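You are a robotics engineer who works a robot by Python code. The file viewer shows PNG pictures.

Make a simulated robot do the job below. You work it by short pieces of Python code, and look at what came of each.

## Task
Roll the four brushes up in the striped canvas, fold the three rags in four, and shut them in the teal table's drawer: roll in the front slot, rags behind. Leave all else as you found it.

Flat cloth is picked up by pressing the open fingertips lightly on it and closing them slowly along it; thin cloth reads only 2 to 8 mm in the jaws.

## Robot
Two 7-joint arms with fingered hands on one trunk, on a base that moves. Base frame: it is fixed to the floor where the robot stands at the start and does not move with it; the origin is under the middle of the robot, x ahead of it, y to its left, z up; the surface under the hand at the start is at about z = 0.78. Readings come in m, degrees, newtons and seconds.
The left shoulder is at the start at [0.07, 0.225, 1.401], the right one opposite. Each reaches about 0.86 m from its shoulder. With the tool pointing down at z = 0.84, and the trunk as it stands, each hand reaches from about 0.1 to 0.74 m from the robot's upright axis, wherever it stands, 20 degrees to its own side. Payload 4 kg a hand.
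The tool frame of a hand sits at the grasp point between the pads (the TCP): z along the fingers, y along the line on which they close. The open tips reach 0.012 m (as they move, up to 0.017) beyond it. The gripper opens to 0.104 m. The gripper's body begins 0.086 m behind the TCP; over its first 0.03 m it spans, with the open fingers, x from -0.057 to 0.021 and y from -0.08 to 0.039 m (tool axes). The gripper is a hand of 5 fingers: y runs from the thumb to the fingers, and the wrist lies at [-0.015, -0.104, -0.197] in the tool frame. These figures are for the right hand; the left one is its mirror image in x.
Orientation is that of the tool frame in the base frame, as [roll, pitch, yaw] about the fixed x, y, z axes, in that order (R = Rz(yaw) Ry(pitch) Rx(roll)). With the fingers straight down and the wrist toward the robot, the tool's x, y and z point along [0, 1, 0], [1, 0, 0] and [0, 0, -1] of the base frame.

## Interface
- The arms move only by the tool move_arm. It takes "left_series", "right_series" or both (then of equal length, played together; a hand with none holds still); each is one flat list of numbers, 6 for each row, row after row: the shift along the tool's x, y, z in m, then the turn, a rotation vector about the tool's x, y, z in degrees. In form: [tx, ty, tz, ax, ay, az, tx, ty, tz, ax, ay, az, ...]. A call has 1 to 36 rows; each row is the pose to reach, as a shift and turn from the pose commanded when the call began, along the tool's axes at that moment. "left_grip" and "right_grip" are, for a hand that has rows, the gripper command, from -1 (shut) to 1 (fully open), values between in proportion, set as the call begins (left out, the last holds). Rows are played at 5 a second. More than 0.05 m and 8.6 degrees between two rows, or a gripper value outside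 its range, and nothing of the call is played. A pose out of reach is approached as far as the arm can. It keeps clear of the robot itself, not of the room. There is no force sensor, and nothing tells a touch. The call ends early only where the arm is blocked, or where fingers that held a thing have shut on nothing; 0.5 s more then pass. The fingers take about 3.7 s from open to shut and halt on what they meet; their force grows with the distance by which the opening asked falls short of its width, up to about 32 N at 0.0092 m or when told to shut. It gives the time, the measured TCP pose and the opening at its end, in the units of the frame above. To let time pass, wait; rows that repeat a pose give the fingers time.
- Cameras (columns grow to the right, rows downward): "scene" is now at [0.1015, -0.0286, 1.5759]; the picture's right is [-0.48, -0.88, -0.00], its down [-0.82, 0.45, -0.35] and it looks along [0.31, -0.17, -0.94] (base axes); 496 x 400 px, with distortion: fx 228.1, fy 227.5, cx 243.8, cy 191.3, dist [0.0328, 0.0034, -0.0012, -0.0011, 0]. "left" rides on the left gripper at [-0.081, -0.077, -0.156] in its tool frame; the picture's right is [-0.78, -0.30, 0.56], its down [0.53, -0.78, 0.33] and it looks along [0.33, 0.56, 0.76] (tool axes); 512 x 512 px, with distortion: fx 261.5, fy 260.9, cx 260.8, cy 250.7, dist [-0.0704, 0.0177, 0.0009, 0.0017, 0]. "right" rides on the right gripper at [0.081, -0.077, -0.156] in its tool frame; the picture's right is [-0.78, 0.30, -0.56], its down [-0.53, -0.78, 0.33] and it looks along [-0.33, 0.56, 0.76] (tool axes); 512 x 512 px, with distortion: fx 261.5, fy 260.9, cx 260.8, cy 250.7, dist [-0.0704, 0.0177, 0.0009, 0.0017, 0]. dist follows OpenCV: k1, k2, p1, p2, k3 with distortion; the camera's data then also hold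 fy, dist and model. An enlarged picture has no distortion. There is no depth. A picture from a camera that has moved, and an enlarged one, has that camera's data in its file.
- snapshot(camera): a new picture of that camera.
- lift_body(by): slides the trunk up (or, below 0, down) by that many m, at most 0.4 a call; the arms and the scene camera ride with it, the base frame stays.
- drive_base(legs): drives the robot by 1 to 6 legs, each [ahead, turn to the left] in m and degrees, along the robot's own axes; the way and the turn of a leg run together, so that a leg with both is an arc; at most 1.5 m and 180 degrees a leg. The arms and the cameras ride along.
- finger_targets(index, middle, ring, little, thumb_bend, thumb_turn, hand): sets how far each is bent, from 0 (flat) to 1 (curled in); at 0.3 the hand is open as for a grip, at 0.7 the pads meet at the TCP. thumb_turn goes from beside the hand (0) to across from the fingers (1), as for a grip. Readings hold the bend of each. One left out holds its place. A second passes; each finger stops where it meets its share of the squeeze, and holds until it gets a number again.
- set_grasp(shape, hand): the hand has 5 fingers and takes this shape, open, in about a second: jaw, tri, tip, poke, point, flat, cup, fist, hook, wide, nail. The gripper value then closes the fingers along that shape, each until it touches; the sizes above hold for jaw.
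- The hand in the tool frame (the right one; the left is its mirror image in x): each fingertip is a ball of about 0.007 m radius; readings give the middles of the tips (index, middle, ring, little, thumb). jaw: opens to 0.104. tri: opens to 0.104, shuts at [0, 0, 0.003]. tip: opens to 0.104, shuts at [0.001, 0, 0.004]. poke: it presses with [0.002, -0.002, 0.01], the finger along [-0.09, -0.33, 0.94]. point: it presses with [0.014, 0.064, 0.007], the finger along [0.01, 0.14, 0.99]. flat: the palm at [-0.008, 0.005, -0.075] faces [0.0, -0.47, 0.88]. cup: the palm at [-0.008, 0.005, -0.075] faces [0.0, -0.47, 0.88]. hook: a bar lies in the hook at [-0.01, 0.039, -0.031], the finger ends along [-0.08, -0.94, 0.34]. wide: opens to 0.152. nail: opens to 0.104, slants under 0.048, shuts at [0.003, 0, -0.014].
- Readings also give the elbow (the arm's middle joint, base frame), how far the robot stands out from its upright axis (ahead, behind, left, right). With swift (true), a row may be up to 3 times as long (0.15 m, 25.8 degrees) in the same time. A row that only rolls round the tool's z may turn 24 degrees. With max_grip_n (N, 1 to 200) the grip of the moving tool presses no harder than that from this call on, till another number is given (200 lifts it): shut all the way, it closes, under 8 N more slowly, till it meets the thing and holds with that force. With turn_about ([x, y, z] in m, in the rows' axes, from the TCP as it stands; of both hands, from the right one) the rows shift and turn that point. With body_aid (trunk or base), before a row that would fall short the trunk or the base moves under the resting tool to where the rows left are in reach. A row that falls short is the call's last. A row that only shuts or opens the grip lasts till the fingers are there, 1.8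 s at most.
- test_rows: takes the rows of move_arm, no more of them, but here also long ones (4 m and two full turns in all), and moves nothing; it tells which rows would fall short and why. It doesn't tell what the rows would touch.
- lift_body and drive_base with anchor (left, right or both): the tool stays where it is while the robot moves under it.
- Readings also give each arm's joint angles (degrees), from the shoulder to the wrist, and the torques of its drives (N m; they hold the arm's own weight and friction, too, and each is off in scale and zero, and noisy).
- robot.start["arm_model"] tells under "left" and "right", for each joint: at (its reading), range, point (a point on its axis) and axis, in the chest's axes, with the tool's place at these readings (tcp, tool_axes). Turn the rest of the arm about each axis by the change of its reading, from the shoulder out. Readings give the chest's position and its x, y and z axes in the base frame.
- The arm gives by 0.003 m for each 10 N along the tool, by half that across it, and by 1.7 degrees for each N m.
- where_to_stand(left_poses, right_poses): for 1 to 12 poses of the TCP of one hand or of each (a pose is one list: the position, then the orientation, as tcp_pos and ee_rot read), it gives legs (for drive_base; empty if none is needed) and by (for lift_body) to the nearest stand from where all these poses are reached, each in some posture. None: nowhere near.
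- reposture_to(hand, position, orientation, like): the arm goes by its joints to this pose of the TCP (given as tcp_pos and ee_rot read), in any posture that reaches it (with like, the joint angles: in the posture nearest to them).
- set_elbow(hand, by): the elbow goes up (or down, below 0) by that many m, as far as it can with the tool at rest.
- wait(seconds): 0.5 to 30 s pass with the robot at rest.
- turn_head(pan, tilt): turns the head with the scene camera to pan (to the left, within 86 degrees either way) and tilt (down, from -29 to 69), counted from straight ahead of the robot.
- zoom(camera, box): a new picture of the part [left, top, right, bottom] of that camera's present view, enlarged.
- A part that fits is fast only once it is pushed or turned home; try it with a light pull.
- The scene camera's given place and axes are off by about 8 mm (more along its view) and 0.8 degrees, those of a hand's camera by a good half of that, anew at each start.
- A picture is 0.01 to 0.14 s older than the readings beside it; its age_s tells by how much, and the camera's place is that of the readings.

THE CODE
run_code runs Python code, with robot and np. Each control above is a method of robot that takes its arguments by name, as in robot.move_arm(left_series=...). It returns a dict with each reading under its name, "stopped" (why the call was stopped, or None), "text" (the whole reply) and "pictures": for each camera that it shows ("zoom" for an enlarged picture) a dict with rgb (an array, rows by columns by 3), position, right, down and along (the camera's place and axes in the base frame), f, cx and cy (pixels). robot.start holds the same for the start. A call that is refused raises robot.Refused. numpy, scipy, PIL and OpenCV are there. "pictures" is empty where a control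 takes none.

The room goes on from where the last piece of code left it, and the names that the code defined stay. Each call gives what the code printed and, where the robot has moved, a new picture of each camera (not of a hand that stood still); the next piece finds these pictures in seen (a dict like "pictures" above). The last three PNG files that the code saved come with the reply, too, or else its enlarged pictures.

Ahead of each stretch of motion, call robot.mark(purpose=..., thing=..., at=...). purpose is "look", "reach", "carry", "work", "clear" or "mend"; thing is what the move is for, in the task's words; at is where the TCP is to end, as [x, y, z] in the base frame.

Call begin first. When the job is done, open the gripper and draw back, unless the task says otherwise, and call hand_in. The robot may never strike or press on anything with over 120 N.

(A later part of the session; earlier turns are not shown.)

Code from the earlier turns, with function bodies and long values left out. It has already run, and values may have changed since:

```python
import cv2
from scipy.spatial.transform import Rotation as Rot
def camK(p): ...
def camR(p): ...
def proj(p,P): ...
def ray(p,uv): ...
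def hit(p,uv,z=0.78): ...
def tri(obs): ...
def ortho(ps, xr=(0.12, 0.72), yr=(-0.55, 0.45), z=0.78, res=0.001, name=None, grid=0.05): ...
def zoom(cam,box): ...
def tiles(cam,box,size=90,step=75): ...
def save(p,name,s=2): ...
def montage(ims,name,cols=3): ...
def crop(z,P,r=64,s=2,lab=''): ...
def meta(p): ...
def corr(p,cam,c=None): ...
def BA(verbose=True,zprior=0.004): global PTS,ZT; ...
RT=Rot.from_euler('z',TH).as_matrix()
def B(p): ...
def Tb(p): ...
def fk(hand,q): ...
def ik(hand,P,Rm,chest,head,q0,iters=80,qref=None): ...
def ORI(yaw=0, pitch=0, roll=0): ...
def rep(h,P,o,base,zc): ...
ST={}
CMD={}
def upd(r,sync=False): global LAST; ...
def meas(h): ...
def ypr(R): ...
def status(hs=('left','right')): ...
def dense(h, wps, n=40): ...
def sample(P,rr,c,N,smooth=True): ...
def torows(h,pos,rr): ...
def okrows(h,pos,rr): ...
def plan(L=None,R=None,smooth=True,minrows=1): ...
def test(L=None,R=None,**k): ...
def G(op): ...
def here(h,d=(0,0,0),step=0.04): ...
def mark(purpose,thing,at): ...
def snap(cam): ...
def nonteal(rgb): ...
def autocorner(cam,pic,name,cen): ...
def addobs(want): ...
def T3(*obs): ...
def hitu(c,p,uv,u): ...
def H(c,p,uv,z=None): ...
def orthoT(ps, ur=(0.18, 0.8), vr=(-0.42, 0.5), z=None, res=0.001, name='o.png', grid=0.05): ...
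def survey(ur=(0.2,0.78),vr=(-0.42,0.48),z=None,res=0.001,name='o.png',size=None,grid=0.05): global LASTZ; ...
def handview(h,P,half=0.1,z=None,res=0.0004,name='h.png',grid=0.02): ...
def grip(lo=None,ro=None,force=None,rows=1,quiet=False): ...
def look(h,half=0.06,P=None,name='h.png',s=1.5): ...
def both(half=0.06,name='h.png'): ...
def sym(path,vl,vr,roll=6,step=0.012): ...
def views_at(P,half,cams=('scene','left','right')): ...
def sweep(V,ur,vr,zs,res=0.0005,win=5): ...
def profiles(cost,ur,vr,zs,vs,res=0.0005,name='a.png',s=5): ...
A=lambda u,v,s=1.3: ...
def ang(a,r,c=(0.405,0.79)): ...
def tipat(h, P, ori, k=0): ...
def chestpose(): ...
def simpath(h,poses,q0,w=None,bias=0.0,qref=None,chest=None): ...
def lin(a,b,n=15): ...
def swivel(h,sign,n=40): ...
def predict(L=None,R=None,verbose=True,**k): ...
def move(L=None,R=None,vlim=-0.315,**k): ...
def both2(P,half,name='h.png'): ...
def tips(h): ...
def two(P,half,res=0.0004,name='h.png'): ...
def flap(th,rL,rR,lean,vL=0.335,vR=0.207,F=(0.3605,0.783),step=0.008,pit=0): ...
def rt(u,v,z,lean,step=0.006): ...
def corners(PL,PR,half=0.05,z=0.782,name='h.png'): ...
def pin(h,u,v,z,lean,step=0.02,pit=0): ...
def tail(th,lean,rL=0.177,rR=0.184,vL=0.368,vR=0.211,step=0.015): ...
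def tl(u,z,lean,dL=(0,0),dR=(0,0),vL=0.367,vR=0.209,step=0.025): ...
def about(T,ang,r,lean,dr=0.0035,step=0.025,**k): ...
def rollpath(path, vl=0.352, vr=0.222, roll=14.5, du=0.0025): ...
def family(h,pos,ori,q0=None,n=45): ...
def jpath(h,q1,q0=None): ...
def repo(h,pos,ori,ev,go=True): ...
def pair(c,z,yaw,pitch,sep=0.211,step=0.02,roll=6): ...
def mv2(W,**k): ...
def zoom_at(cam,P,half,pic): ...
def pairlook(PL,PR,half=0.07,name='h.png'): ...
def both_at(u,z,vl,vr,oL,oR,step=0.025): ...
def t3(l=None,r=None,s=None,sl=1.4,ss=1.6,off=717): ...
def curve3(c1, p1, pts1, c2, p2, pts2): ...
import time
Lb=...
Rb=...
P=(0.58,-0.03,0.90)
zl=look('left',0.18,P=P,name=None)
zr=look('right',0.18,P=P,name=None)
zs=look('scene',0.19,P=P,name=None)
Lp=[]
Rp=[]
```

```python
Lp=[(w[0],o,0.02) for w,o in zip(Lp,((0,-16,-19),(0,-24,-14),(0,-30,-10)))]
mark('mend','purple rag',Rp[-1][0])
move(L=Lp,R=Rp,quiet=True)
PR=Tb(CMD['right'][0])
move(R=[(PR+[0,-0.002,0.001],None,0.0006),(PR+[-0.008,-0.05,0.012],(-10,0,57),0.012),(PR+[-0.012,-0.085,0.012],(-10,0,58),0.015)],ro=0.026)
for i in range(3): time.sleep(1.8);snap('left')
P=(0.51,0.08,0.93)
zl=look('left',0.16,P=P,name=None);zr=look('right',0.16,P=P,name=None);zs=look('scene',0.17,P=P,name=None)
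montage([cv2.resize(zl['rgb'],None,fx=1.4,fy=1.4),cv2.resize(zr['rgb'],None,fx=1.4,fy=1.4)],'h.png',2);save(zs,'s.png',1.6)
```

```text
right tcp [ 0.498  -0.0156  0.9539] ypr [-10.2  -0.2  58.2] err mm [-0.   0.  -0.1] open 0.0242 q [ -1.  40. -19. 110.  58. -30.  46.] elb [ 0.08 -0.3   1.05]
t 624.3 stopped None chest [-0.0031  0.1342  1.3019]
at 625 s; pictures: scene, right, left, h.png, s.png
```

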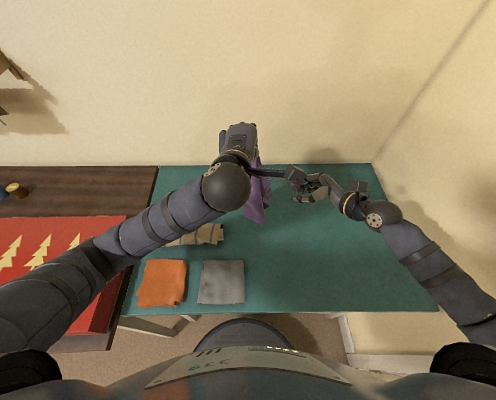

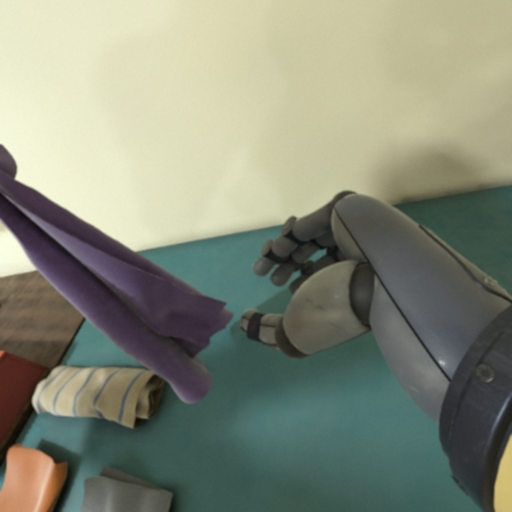

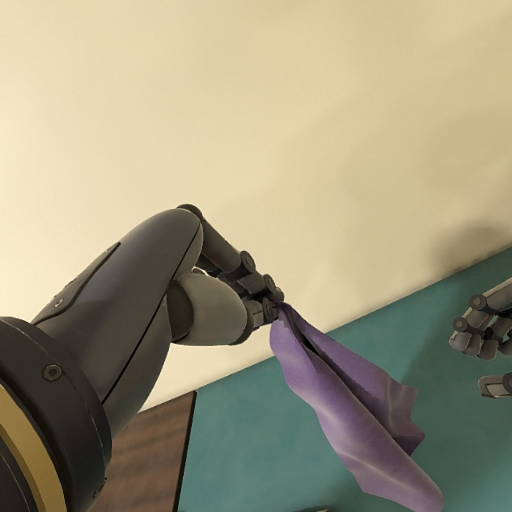

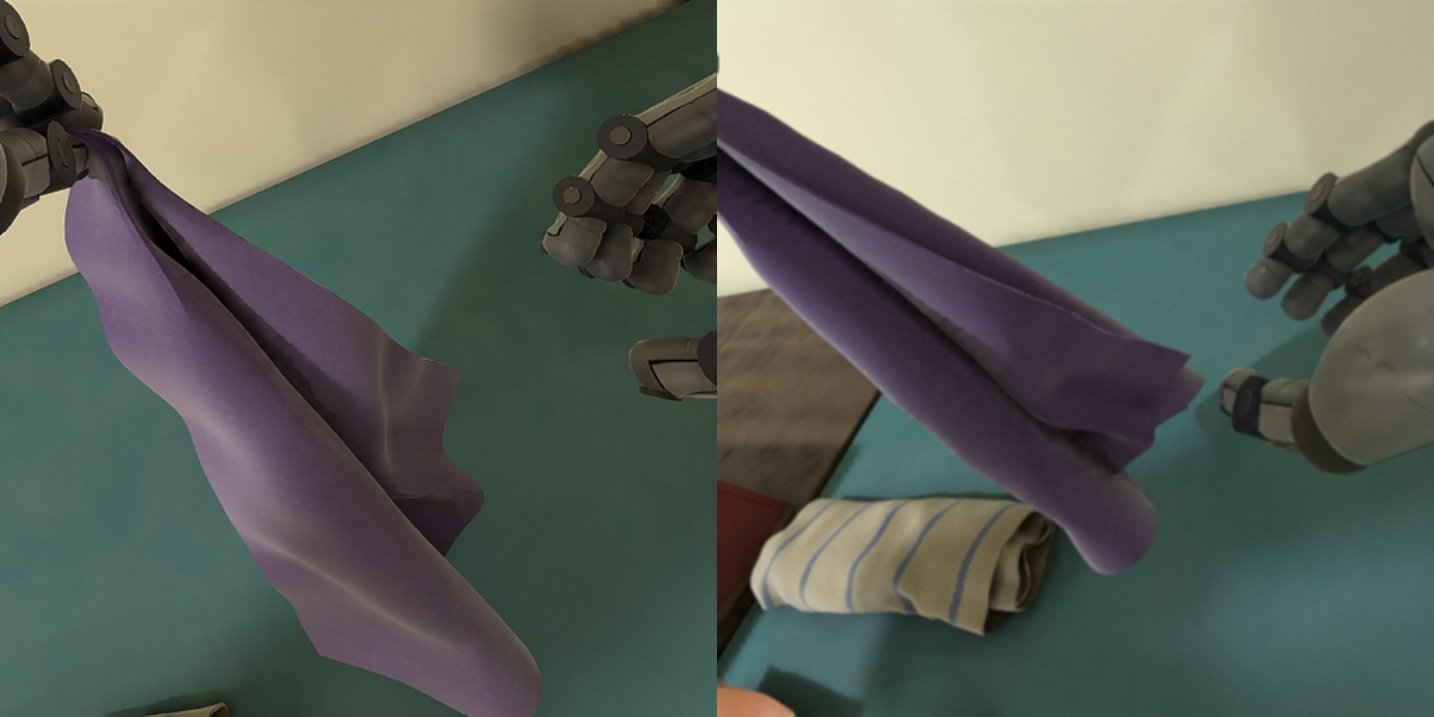

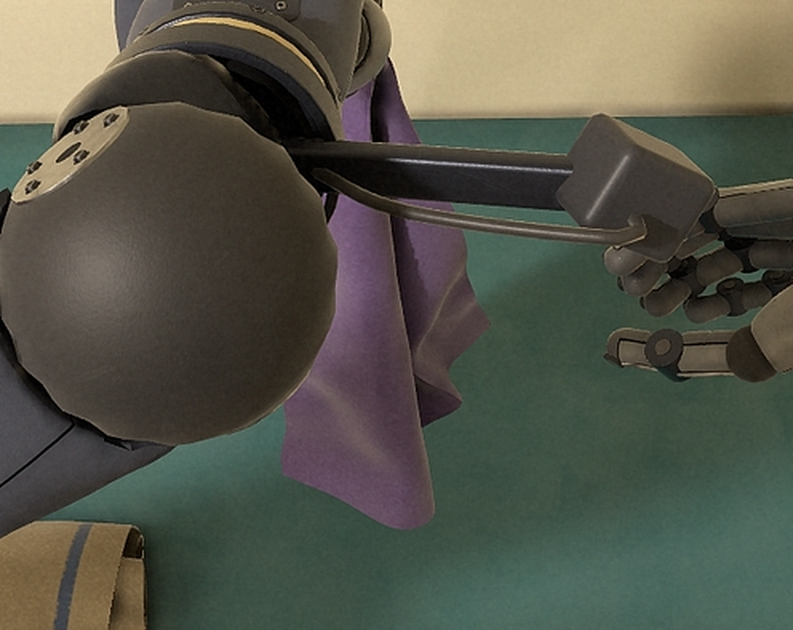

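```python
X,e=t3((459,368),(1190,355),(490,324));print(X,e)
P=X+[0,0.015,0.01]
zl=look('left',0.06,P=P,name=None);zr=look('right',0.06,P=P,name=None);zs=look('scene',0.06,P=P,name=None)
montage([cv2.resize(zl['rgb'],None,fx=1.4,fy=1.4),cv2.resize(zr['rgb'],None,fx=1.4,fy=1.4)],'h.png',2);save(zs,'s.png',1.6)
```

```text
[0.5154 0.0382 0.915 ] [0.0011, 0.0015, 0.0005]
at 625 s; pictures: h.png, s.png
```

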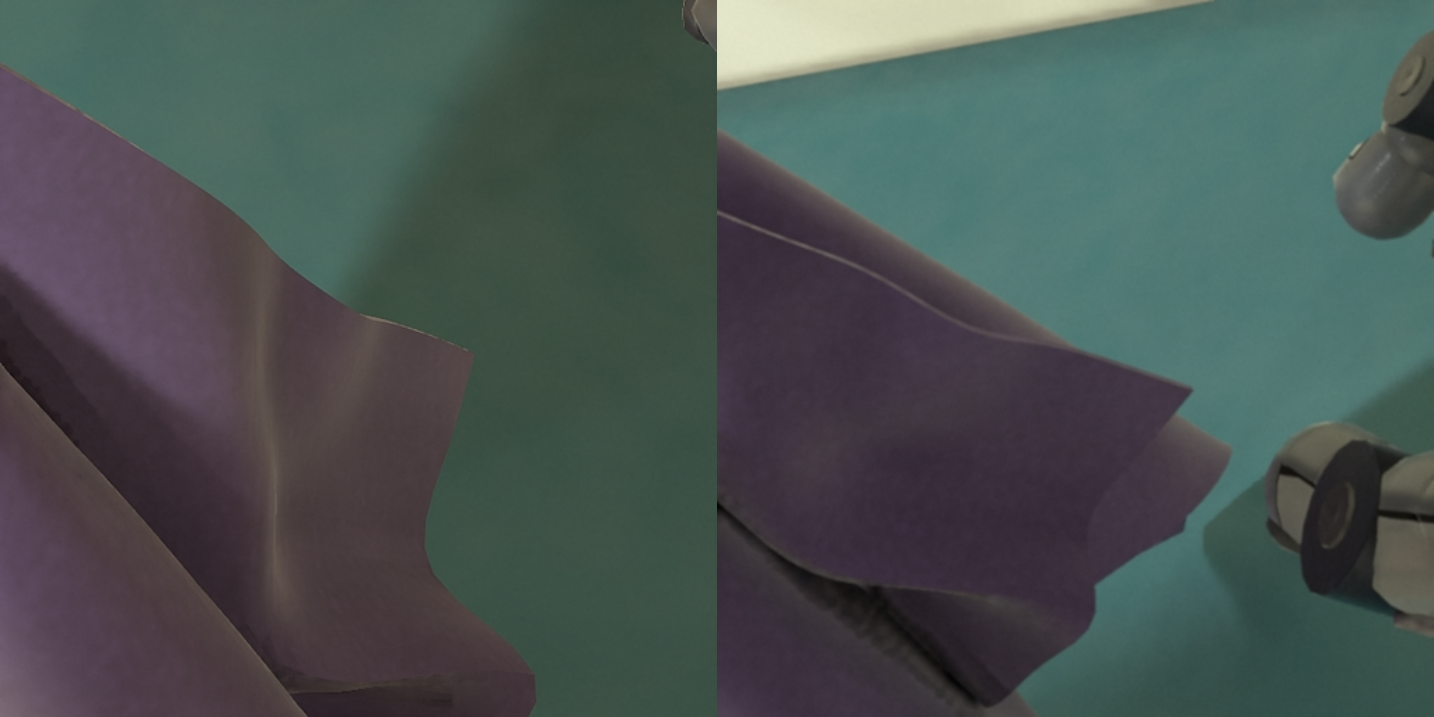

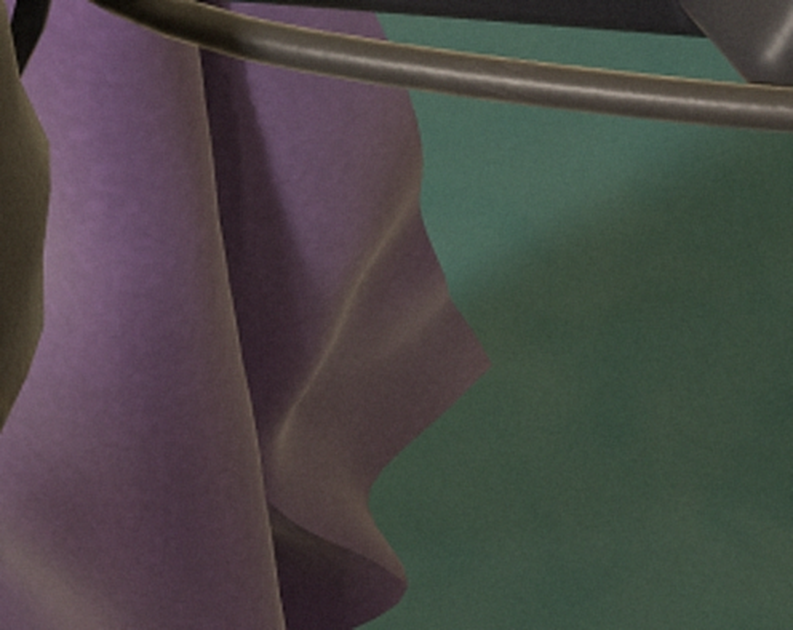

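```python
print('P1',t3((473,352),(1192,389),(490,366)))
for o in curve3('scene',zs,np.array([(470,335),(450,298),(422,210),(420,150),(395,55)])/1.6,'right',zr,(np.array([(1192,389),(1075,350),(970,330),(860,270),(717,212)])-[717,0])/1.4):print('edge',o)
for o in curve3('scene',zs,np.array([(460,400),(420,436),(385,465),(367,500),(405,580)])/1.6,'right',zr,(np.array([(1192,389),(1160,435),(1110,485),(1088,530),(1095,590),(1090,630)])-[717,0])/1.4):print('bottom',o)
print(Tb(CMD['left'][0]))
```

```text
P1 (array([0.515 , 0.038 , 0.9144]), [0.0008, 0.0011, 0.0003])
edge (array([0.5101, 0.0433, 0.9304]), 0.0)
edge (array([0.504 , 0.0487, 0.949 ]), 0.0)
edge (array([0.4997, 0.0559, 0.977 ]), 0.0)
edge (array([0.495 , 0.0584, 0.9967]), 0.0008)
edge (array([0.5024, 0.0617, 0.9982]), 0.0136)
bottom (array([0.512 , 0.0425, 0.9101]), 0.0)
bottom (array([0.5077, 0.0488, 0.9065]), 0.0)
bottom (array([0.5036, 0.0544, 0.9047]), 0.0)
bottom (array([0.4978, 0.0576, 0.9037]), 0.0)
bottom (array([0.4827, 0.053 , 0.9047]), 0.0)
[0.51  0.11  1.105]
at 625 s; pictures: none, as the robot has not moved
```

```python
oB=(22,0,56)
zdir=RT.T@ORI(*oB)[:,2]
PB=np.array([0.5005,0.0525,0.926])
Rp=[(PB-zdir*0.042,oB,0.018),(PB,oB,0.009)]
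predict(None,Rp,True)
mark('reach','purple rag corner',PB)
move(R=Rp,quiet=True)
print(tips('right').round(4))
for i in range(2): time.sleep(1.5);snap('left')
zl=look('left',0.05,P=PB,name=None);zr=look('right',0.05,P=PB,name=None);zs=look('scene',0.06,P=PB,name=None)
montage([cv2.resize(zl['rgb'],None,fx=1.4,fy=1.4),cv2.resize(zr['rgb'],None,fx=1.4,fy=1.4)],'h.png',2);save(zs,'s.png',1.6)
```

```text
right end q [ 23.  36. -37.  87.  98. -47.   0.] elbow end [ 0.19 -0.28  1.06] v range [-0.319 -0.276] zmin 1.055 wrist v min -0.181 wrist zmin 1.024
right end q [ 23.  36. -37.  87.  98. -47.   0.] elbow end [ 0.19 -0.28  1.06] v range [-0.319 -0.276] zmin 1.055 wrist v min -0.181 wrist zmin 1.024
Traceback (most recent call last):
  File "code232", line 7, in <module>
    move(R=Rp,quiet=True)
    ~~~~^^^^^^^^^^^^^^^^^
  File "code60", line 28, in move
    predict(L,R,True,**k);raise RuntimeError('right elbow would come near the wall; nothing moved')
                          ^^^^^^^^^^^^^^^^^^^^^^^^^^^^^^^^^^^^^^^^^^^^^^^^^^^^^^^^^^^^^^^^^^^^^^^^^
RuntimeError: right elbow would come near the wall; nothing moved
at 625 s; pictures: none, as the robot has not moved
```

```python
oB=(16,0,55)
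zdir=RT.T@ORI(*oB)[:,2]
Rp=[([0.507,0.012,0.951],(3,0,56),0.016),(PB-zdir*0.028+[0.002,0,0],oB,0.014),(PB,oB,0.009)]
predict(None,Rp,True)
move(R=Rp,quiet=True)
print(tips('right').round(4),Tb(ST['right_elbow']))
for i in range(2): time.sleep(1.5);snap('left')
zl=look('left',0.05,P=PB,name=None);zr=look('right',0.05,P=PB,name=None);zs=look('scene',0.06,P=PB,name=None)
montage([cv2.resize(zl['rgb'],None,fx=1.4,fy=1.4),cv2.resize(zr['rgb'],None,fx=1.4,fy=1.4)],'h.png',2);save(zs,'s.png',1.6)
```

```text
right end q [ 20.  38. -37.  92.  90. -41.   9.] elbow end [ 0.17 -0.28  1.05] v range [-0.31  -0.283] zmin 1.052 wrist v min -0.169 wrist zmin 1.027
[[0.5187 0.0648 0.9284]
 [0.5212 0.0559 0.9148]
 [0.5238 0.0443 0.902 ]
 [0.5323 0.0271 0.8978]
 [0.4796 0.0502 0.9241]] [ 0.1705 -0.2793  1.05  ]
at 627 s; pictures: scene, right, h.png, s.png
```

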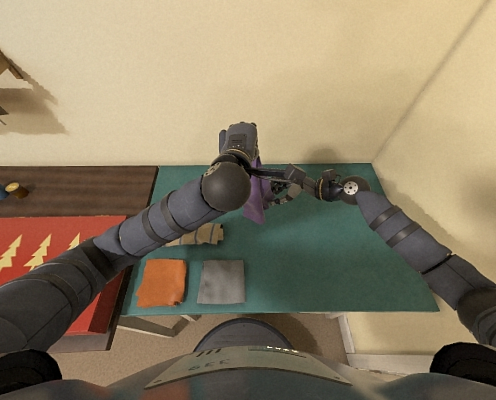

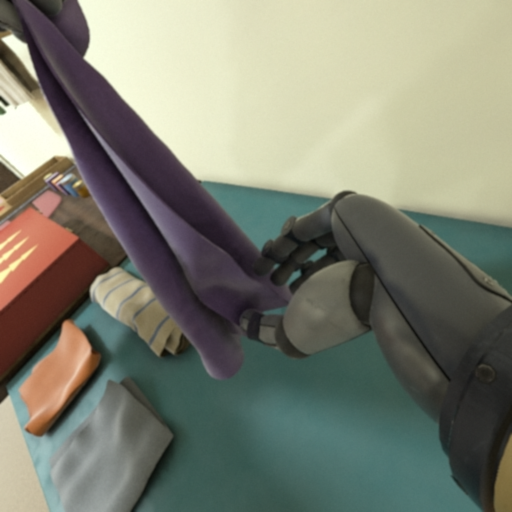

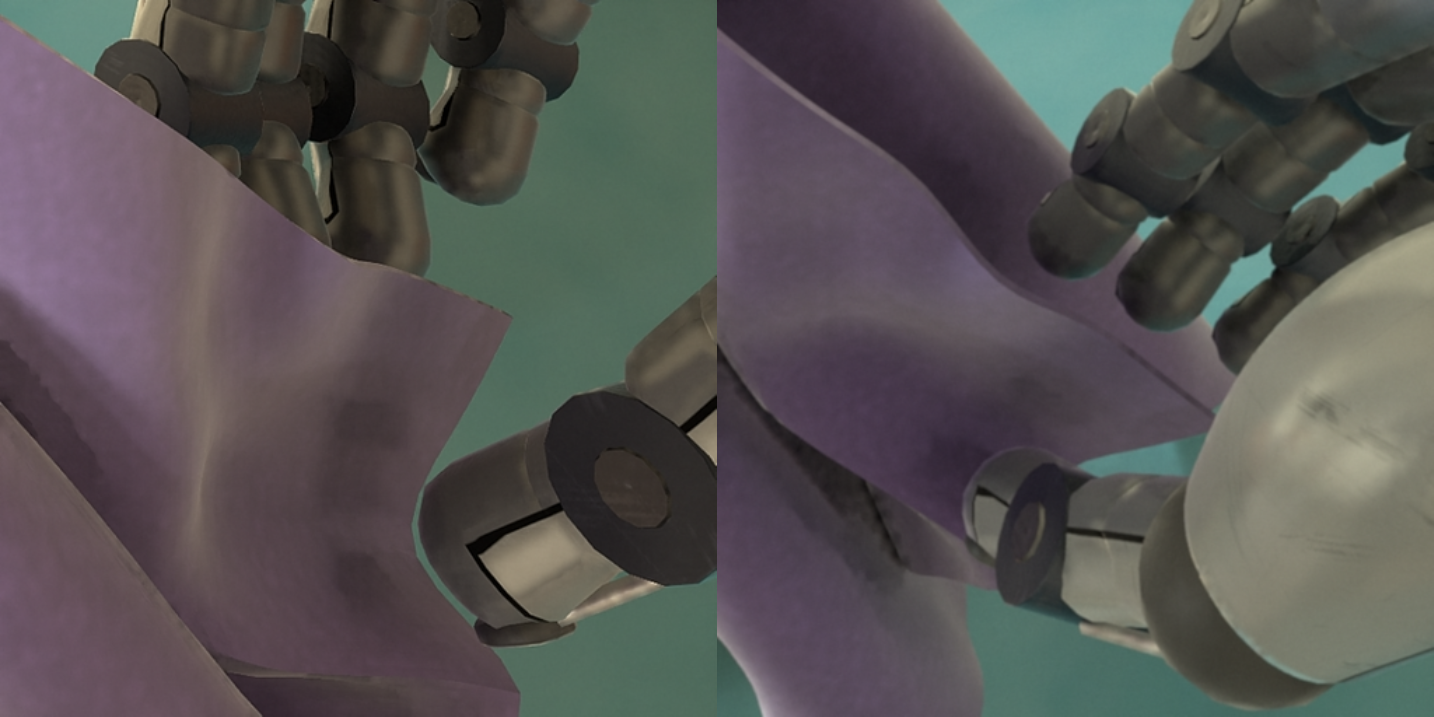

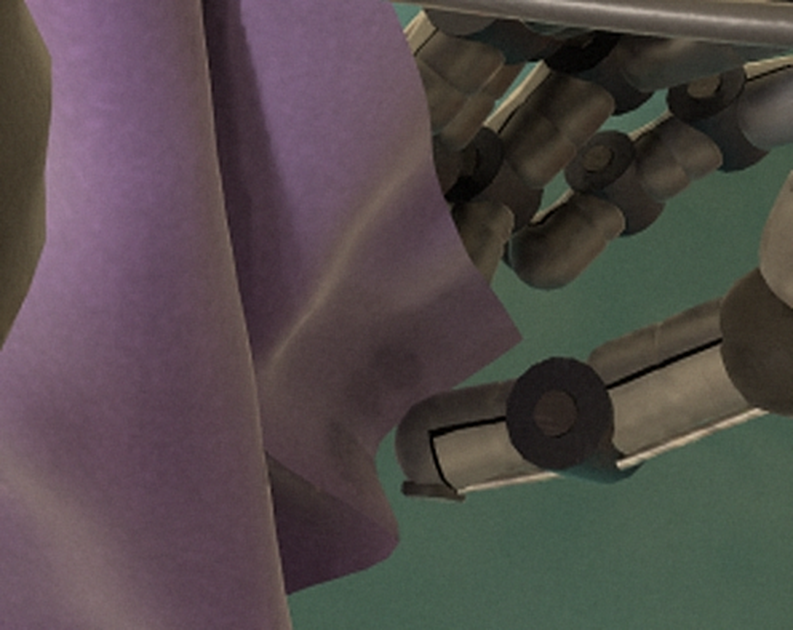

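```python
grip(None,0,12,rows=6)
zl=look('left',0.05,P=PB,name=None);zr=look('right',0.05,P=PB,name=None)
montage([cv2.resize(zl['rgb'],None,fx=1.4,fy=1.4),cv2.resize(zr['rgb'],None,fx=1.4,fy=1.4)],'h.png',2)
print(np.linalg.norm(CMD['left'][0]-CMD['right'][0]))
```

```text
right open 0.0 err [ 0.4  0.3 -0.3] tips [[7.4, 4.3, 5.0], [-11.7, 2.7, 3.7], [-28.7, 1.2, 0.1], [-43.4, 1.6, -12.0], [-0.9, -4.9, 3.9]] t 628.6
0.18824850597016715
at 629 s; pictures: scene, right, h.png
```

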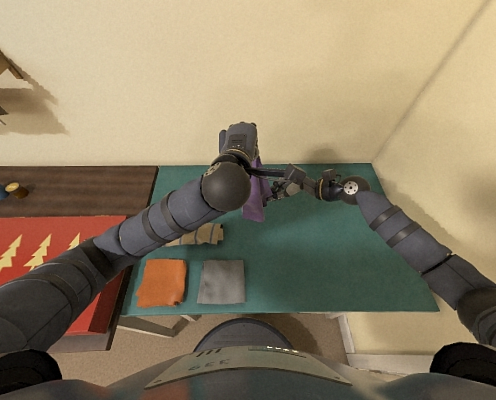

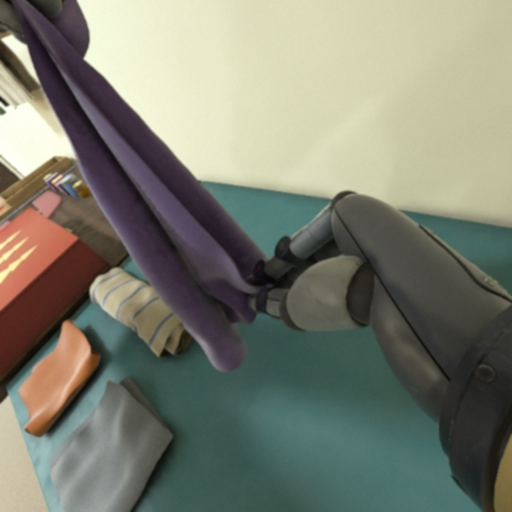

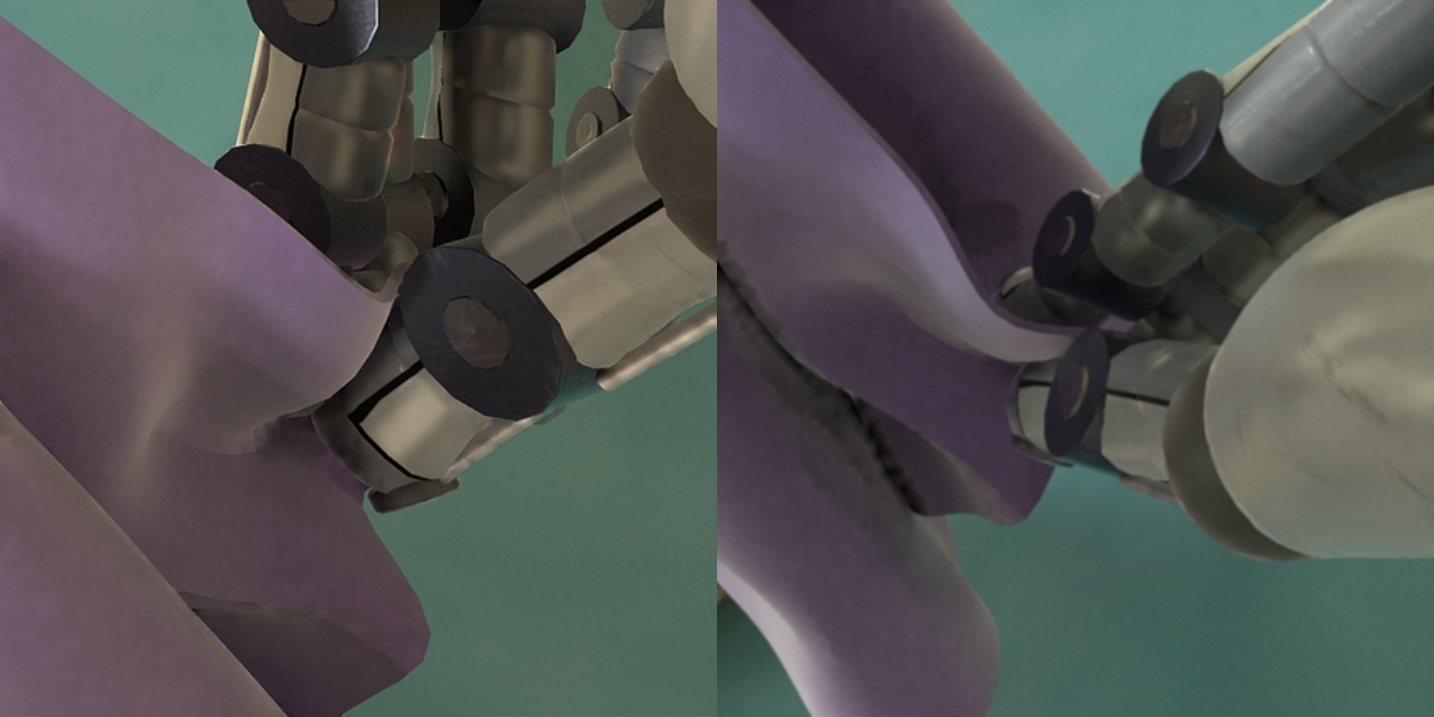

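```python
mark('work','spread the purple rag',(0.575,-0.118,1.025))
Lp=[];Rp=[]
for a,Lc,oL,oR in ((40,(0.53,0.10,1.092),(0,-25,-13),(6,-5,42)),(66,(0.555,0.083,1.06),(0,-20,-17),(0,-11,27)),(90,(0.575,0.072,1.025),(0,-15,-20),(0,-15,15))):
    Lc=np.array(Lc);Lp.append((Lc,oL,0.022));Rp.append((Lc+0.188*np.array([0,-np.sin(np.radians(a)),-np.cos(np.radians(a))]),oR,0.022))
predict(Lp,Rp,True)
move(L=Lp,R=Rp)
for i in range(3): time.sleep(1.8);snap('left')
P=(0.58,-0.025,0.90)
zl=look('left',0.19,P=P,name=None);zr=look('right',0.19,P=P,name=None);zs=look('scene',0.19,P=P,name=None)
montage([cv2.resize(zl['rgb'],None,fx=1.4,fy=1.4),cv2.resize(zr['rgb'],None,fx=1.4,fy=1.4)],'h.png',2);save(zs,'s.png',1.6)
```

```text
left end q [ 37.   9. -51. 102.   3. -73.  62.] elbow end [0.28 0.4  1.05] v range [0.396 0.414] zmin 1.048 wrist v min 0.154 wrist zmin 1.172
right end q [ 24.  52. -28. 112.  37. -53.  44.] elbow end [ 0.17 -0.34  1.12] v range [-0.345 -0.285] zmin 1.054 wrist v min -0.192 wrist zmin 1.032
left end q [ 37.   9. -51. 102.   3. -73.  62.] elbow end [0.28 0.4  1.05] v range [0.396 0.414] zmin 1.048 wrist v min 0.154 wrist zmin 1.172
right end q [ 24.  52. -28. 112.  37. -53.  44.] elbow end [ 0.17 -0.34  1.12] v range [-0.345 -0.285] zmin 1.054 wrist v min -0.192 wrist zmin 1.032
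Traceback (most recent call last):
  File "code235", line 6, in <module>
    move(L=Lp,R=Rp)
    ~~~~^^^^^^^^^^^
  File "code60", line 28, in move
    predict(L,R,True,**k);raise RuntimeError('right elbow would come near the wall; nothing moved')
                          ^^^^^^^^^^^^^^^^^^^^^^^^^^^^^^^^^^^^^^^^^^^^^^^^^^^^^^^^^^^^^^^^^^^^^^^^^
RuntimeError: right elbow would come near the wall; nothing moved
at 629 s; pictures: none, as the robot has not moved
```

```python
def mk(oRs,vs=(0.11,0.09,0.072)):
    Lp=[];Rp=[]
    for a,Lc,oL,oR in zip((35,64,90),((0.53,vs[0],1.09),(0.555,vs[1],1.06),(0.575,vs[2],1.025)),((0,-25,-14),(0,-20,-20),(0,-15,-23)),oRs):
        Lc=np.array(Lc);Lp.append((Lc,oL,0.022));Rp.append((Lc+0.188*np.array([0,-np.sin(np.radians(a)),-np.cos(np.radians(a))]),oR,0.022))
    return Lp,Rp
for oRs in (((0,-8,32),(-6,-14,14),(-6,-16,8)),((-8,-8,32),(-12,-14,14),(-10,-16,8)),((0,-12,26),(0,-18,10),(0,-18,6))):
    Lp,Rp=mk(oRs);predict(None,Rp,True)
```

```text
right end q [ 25.  47. -30. 116.  22. -66.  50.] elbow end [ 0.18 -0.32  1.1 ] v range [-0.324 -0.285] zmin 1.055 wrist v min -0.142 wrist zmin 1.034
right end q [ 25.  44. -29. 116.  17. -70.  53.] elbow end [ 0.18 -0.31  1.09] v range [-0.313 -0.277] zmin 1.038 wrist v min -0.137 wrist zmin 1.033
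right end q [ 24.  48. -29. 116.  24. -60.  45.] elbow end [ 0.17 -0.33  1.1 ] v range [-0.331 -0.285] zmin 1.047 wrist v min -0.151 wrist zmin 1.034
at 629 s; pictures: none, as the robot has not moved
```

```python
Lp,Rp=mk(((-8,-8,32),(-13,-14,14),(-12,-16,9)),(0.11,0.092,0.076))
Lb=[([0.47,0.074,0.935],(-4,-12,-20),0.048),([0.36,0.074,0.842],(-8,-6,-16),0.045),([0.31,0.074,0.802],(-10,-3,-12),0.025)]
Rb=[([0.47,-0.114,0.935],(-10,-12,8),0.048),([0.36,-0.114,0.842],(-6,-6,7),0.045),([0.31,-0.114,0.802],(-4,-3,6),0.025)]
predict(Lp+Lb,Rp+Rb,True)
move(L=Lp,R=Rp)
for i in range(3): time.sleep(1.8);snap('left')
P=(0.58,-0.02,0.90)
zl=look('left',0.19,P=P,name=None);zr=look('right',0.19,P=P,name=None);zs=look('scene',0.19,P=P,name=None)
montage([cv2.resize(zl['rgb'],None,fx=1.4,fy=1.4),cv2.resize(zr['rgb'],None,fx=1.4,fy=1.4)],'h.png',2);save(zs,'s.png',1.6)
```

```text
left end q [  5.  18. -70. 109. -21. -67.  71.] elbow end [0.1  0.44 0.98] v range [0.406 0.445] zmin 0.983 wrist v min 0.149 wrist zmin 0.986
right end q [-27.  51. -29. 123. -13. -46.  71.] elbow end [-0.02 -0.34  1.1 ] v range [-0.344 -0.274] zmin 1.036 wrist v min -0.141 wrist zmin 0.991
left tcp [0.5748 0.0761 1.0237] ypr [  0.3 -15.2 -22.9] err mm [-0.2  0.1 -1.3] open 0.0 q [ 36.  11. -50. 103.   4. -69.  63.] elb [0.27 0.41 1.05]
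right tcp [ 0.5753 -0.1117  1.0249] ypr [-12.1 -16.1   9. ] err mm [ 0.3  0.3 -0.1] open 0.0 q [ 23.  41. -27. 116.  15. -72.  52.] elb [ 0.18 -0.3   1.07]
t 632.7 stopped None chest [-0.0031  0.1343  1.302 ]
at 634 s; pictures: scene, right, left, h.png, s.png
```

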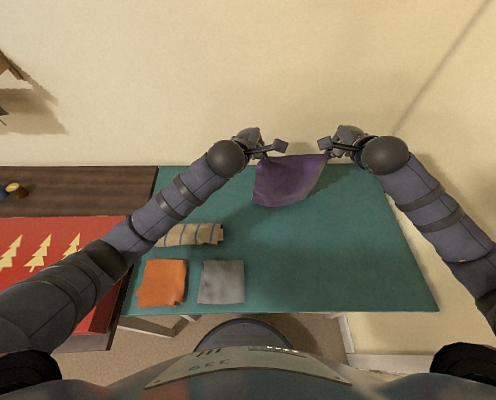

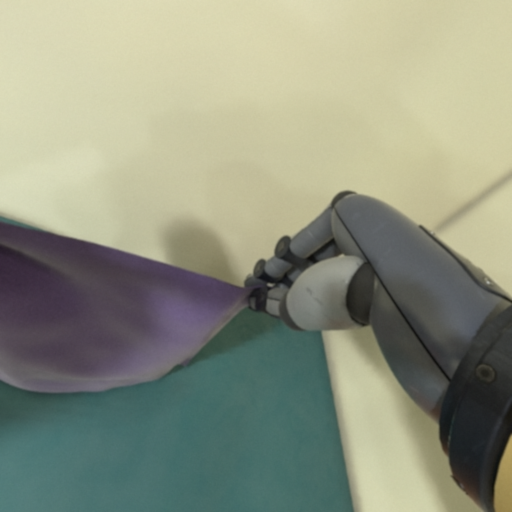

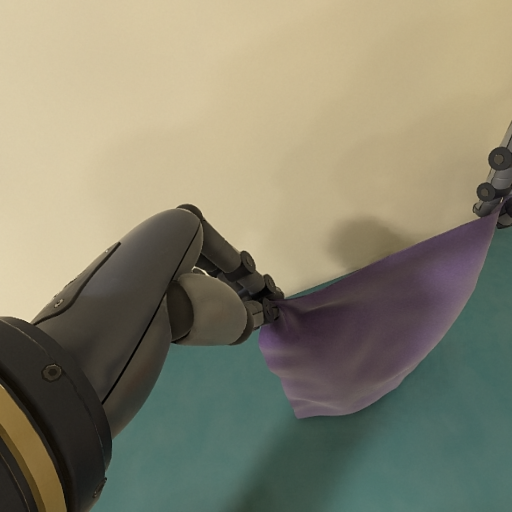

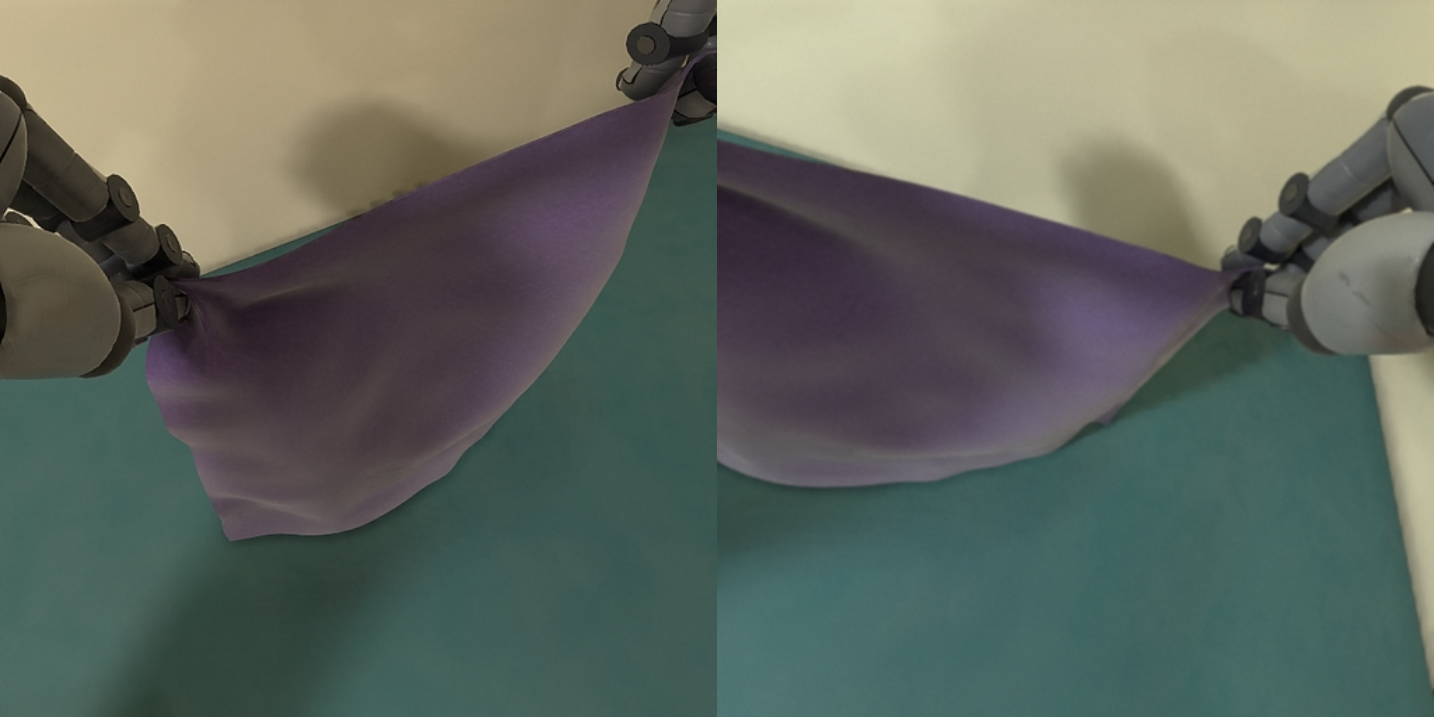

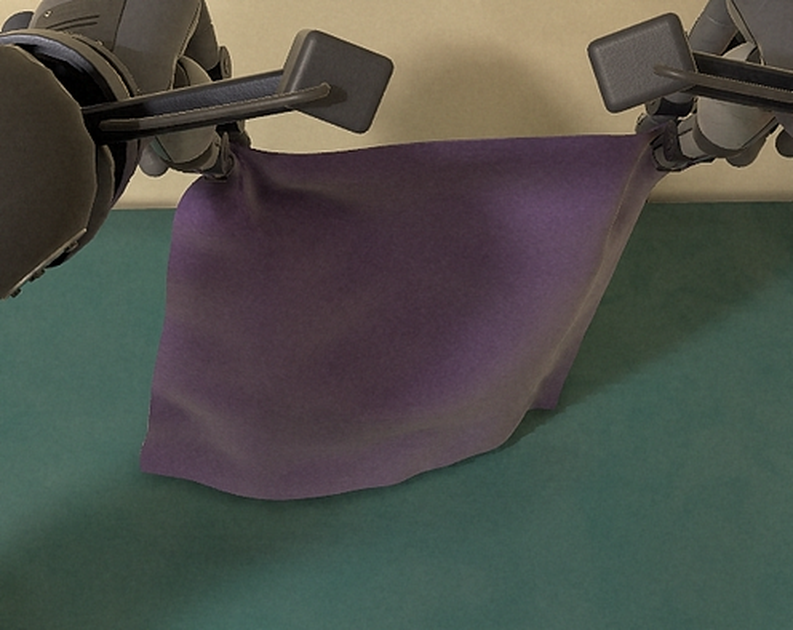

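```python
print('BL',t3((230,541),None,(141,470)));print('BR',t3(None,(1107,427),(557,408)))
for o in curve3('scene',zs,np.array([(200,483),(280,500),(390,486),(450,464),(500,448),(528,410)])/1.6,'left',zl,np.array([(230,541),(280,533),(330,535),(380,517),(450,472),(462,452),(490,430),(530,385)])/1.4):print('bottom',o)
for o in curve3('scene',zs,np.array([(280,500),(390,486),(450,464),(500,448),(528,410)])/1.6,'right',zr,(np.array([(717,465),(770,483),(830,487),(940,480),(1000,465),(1050,453),(1085,425),(1100,422)])-[717,0])/1.4):print('bottom r',o)
```

```text
BL (array([0.5565, 0.1013, 0.8045]), [0.0003, 0.0003])
BR (array([ 0.5929, -0.1219,  0.8032]), [0.0002, 0.0002])
bottom (array([0.5527, 0.0705, 0.7971]), 0.0006)
bottom (array([0.5452, 0.0294, 0.7915]), 0.0006)
bottom (array([ 0.5533, -0.0291,  0.7906]), 0.0006)
bottom (array([ 0.5656, -0.0627,  0.7922]), 0.0004)
bottom (array([ 0.5773, -0.0919,  0.789 ]), 0.0004)
bottom (array([ 0.5708, -0.0919,  0.8311]), 0.0082)
bottom r (array([0.5418, 0.0301, 0.7971]), 0.0)
bottom r (array([ 0.5508, -0.0284,  0.7948]), 0.0)
bottom r (array([ 0.562 , -0.0609,  0.7978]), 0.0002)
bottom r (array([ 0.5738, -0.0898,  0.7943]), 0.0002)
bottom r (array([ 0.5856, -0.1027,  0.8125]), 0.0)
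at 634 s; pictures: none, as the robot has not moved
```

```python
F=family('right',Tb(CMD['right'][0]),(-12,-16,9));print([(f[1].round(3).tolist(),int(f[0][5])) for f in F[::4]])
```

```text
[([0.194, 0.019, 1.018], -77), ([0.183, -0.028, 0.999], -78), ([0.175, -0.079, 0.99], -78), ([0.17, -0.132, 0.991], -77), ([0.169, -0.184, 1.002], -76), ([0.171, -0.232, 1.022], -75), ([0.177, -0.274, 1.05], -73), ([0.185, -0.307, 1.082], -71), ([0.194, -0.332, 1.116], -68), ([0.203, -0.349, 1.148], -66), ([0.212, -0.36, 1.177], -64), ([0.221, -0.366, 1.204], -62), ([0.23, -0.369, 1.229], -60), ([0.238, -0.369, 1.254], -59), ([0.247, -0.367, 1.278], -57), ([0.256, -0.361, 1.304], -55), ([0.267, -0.352, 1.332], -53), ([0.278, -0.337, 1.362], -51)]
at 634 s; pictures: none, as the robot has not moved
```

```python
mark('work','lay the purple rag flat',(0.302,-0.118,0.801))
r=upd(robot.set_elbow(hand='right',by=-0.065));status(('right',))
D=np.array([(0.018,0.006),(0.042,0.006),(0.030,0.002),(-0.015,-0.016),(-0.058,-0.040),(-0.098,-0.068),(-0.137,-0.098),(-0.174,-0.128),(-0.207,-0.158),(-0.235,-0.185),(-0.255,-0.206),(-0.268,-0.219),(-0.273,-0.224)])
def layrows(h,o0,o1,dv):
    p0=Tb(CMD[h][0]);s=np.clip(-D[:,1]/0.224,0,1)
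    pos=np.array([B(p0+[d[0],dv*t,d[1]]) for d,t in zip(D,s)])
    rr=Rot.from_matrix([ORI(*(np.array(o0)*(1-t)+np.array(o1)*t)) for t in s]);return pos,rr
OUT={'left':layrows('left',(0,-15,-23),(-6,-3,-12),-0.006),'right':layrows('right',(-12,-16,9),(0,-3,7),-0.006)}
for h,(pos,rr) in OUT.items():
    o=simpath(h,list(zip(pos,rr.as_matrix())),ST[h+'_joint angles']);E=np.array([x[1] for x in o]);print(h,okrows(h,pos,rr),o[-1][0].round(),E[:,1].min().round(3),E[-1].round(2))
KW={h+'_series':[float(x) for x in torows(h,*OUT[h]).ravel()] for h in OUT}
print(robot.test_rows(**KW)['text'][:80])
both2((0.58,-0.02,0.90),0.19)
```

```text
right tcp [ 0.5755 -0.1113  1.025 ] ypr [-12.1 -16.    9.1] err mm [0.5 0.7 0. ] open 0.0 q [ 16.  22.  -9. 116.   9. -76.  31.] elb [ 0.17 -0.21  1.01]
t 635.5 stopped None chest [-0.0029  0.1349  1.3017]
left True [  5.  16. -72. 108. -25. -70.  76.] 0.396 [0.1  0.43 0.98]
right True [-39.  29.  -5. 123.   9. -40.  26.] -0.248 [-0.1  -0.25  1.06]
every row is in reach
left fingertips at the last pose, as now bent (base frame)
at 636 s; pictures: scene, h.png
```

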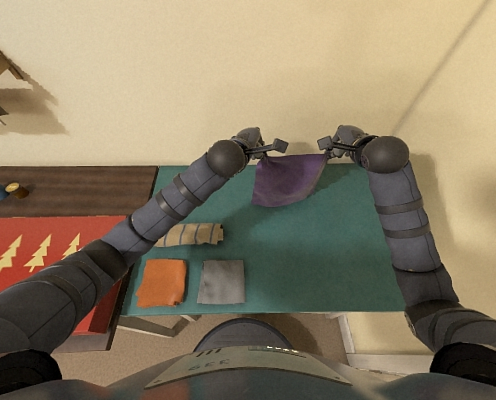

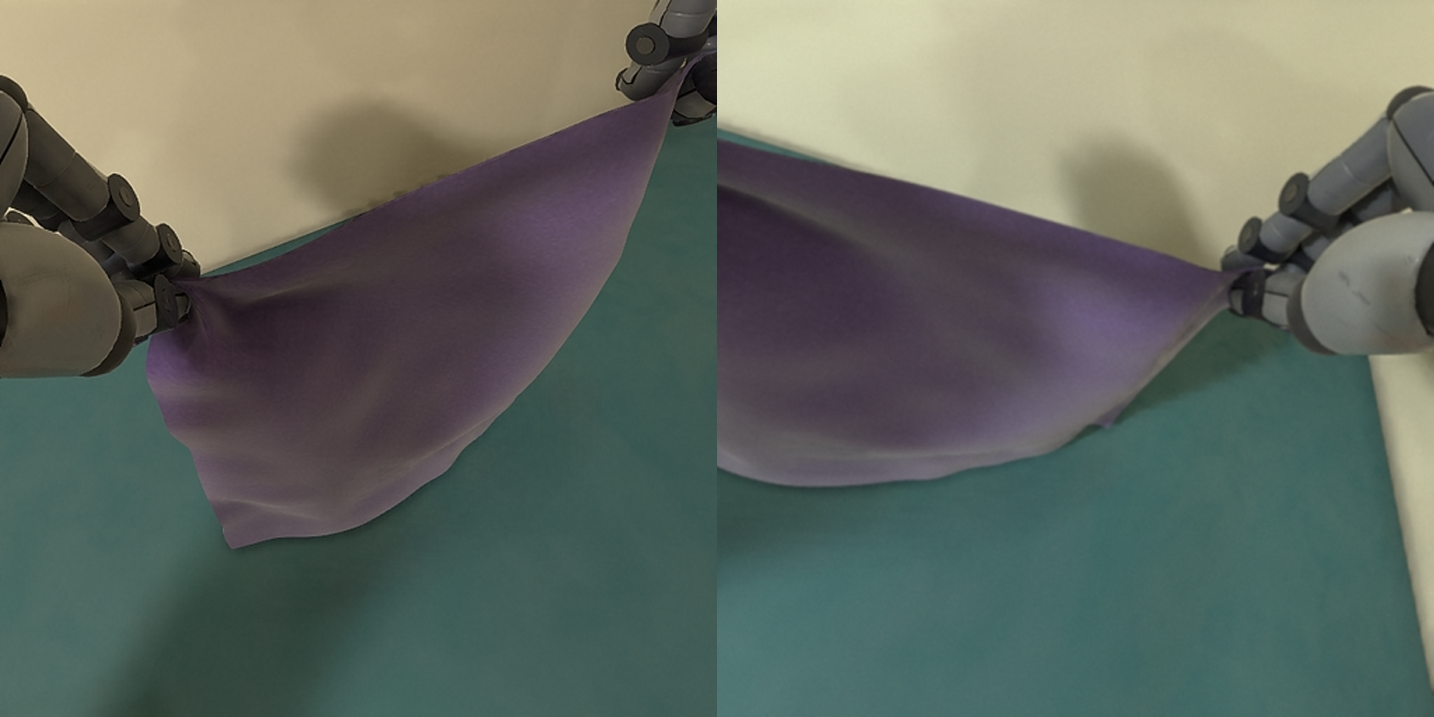

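```python
r=upd(robot.move_arm(**KW));print(r['stopped'])
for h in OUT: CMD[h]=(OUT[h][0][-1].copy(),OUT[h][1][-1].as_matrix())
status()
survey((0.22,0.60),(-0.22,0.18),res=0.0005)
both2((0.40,-0.02,0.79),0.17)
```

```text
None
left tcp [0.3009 0.0701 0.8004] ypr [ -5.8  -2.8 -12.1] err mm [-1.1  0.1 -0.6] open 0.0 q [  5.  16. -72. 108. -24. -70.  76.] elb [0.1  0.43 0.98]
right tcp [ 0.3018 -0.1181  0.8008] ypr [-0.2 -3.   7. ] err mm [-0.2 -0.1 -0.2] open 0.0 q [-39.  28.  -4. 123.   9. -40.  26.] elb [-0.1  -0.25  1.06]
t 638.9 stopped None chest [-0.0031  0.1341  1.302 ]
at 639 s; pictures: scene, right, left, o.png, h.png
```

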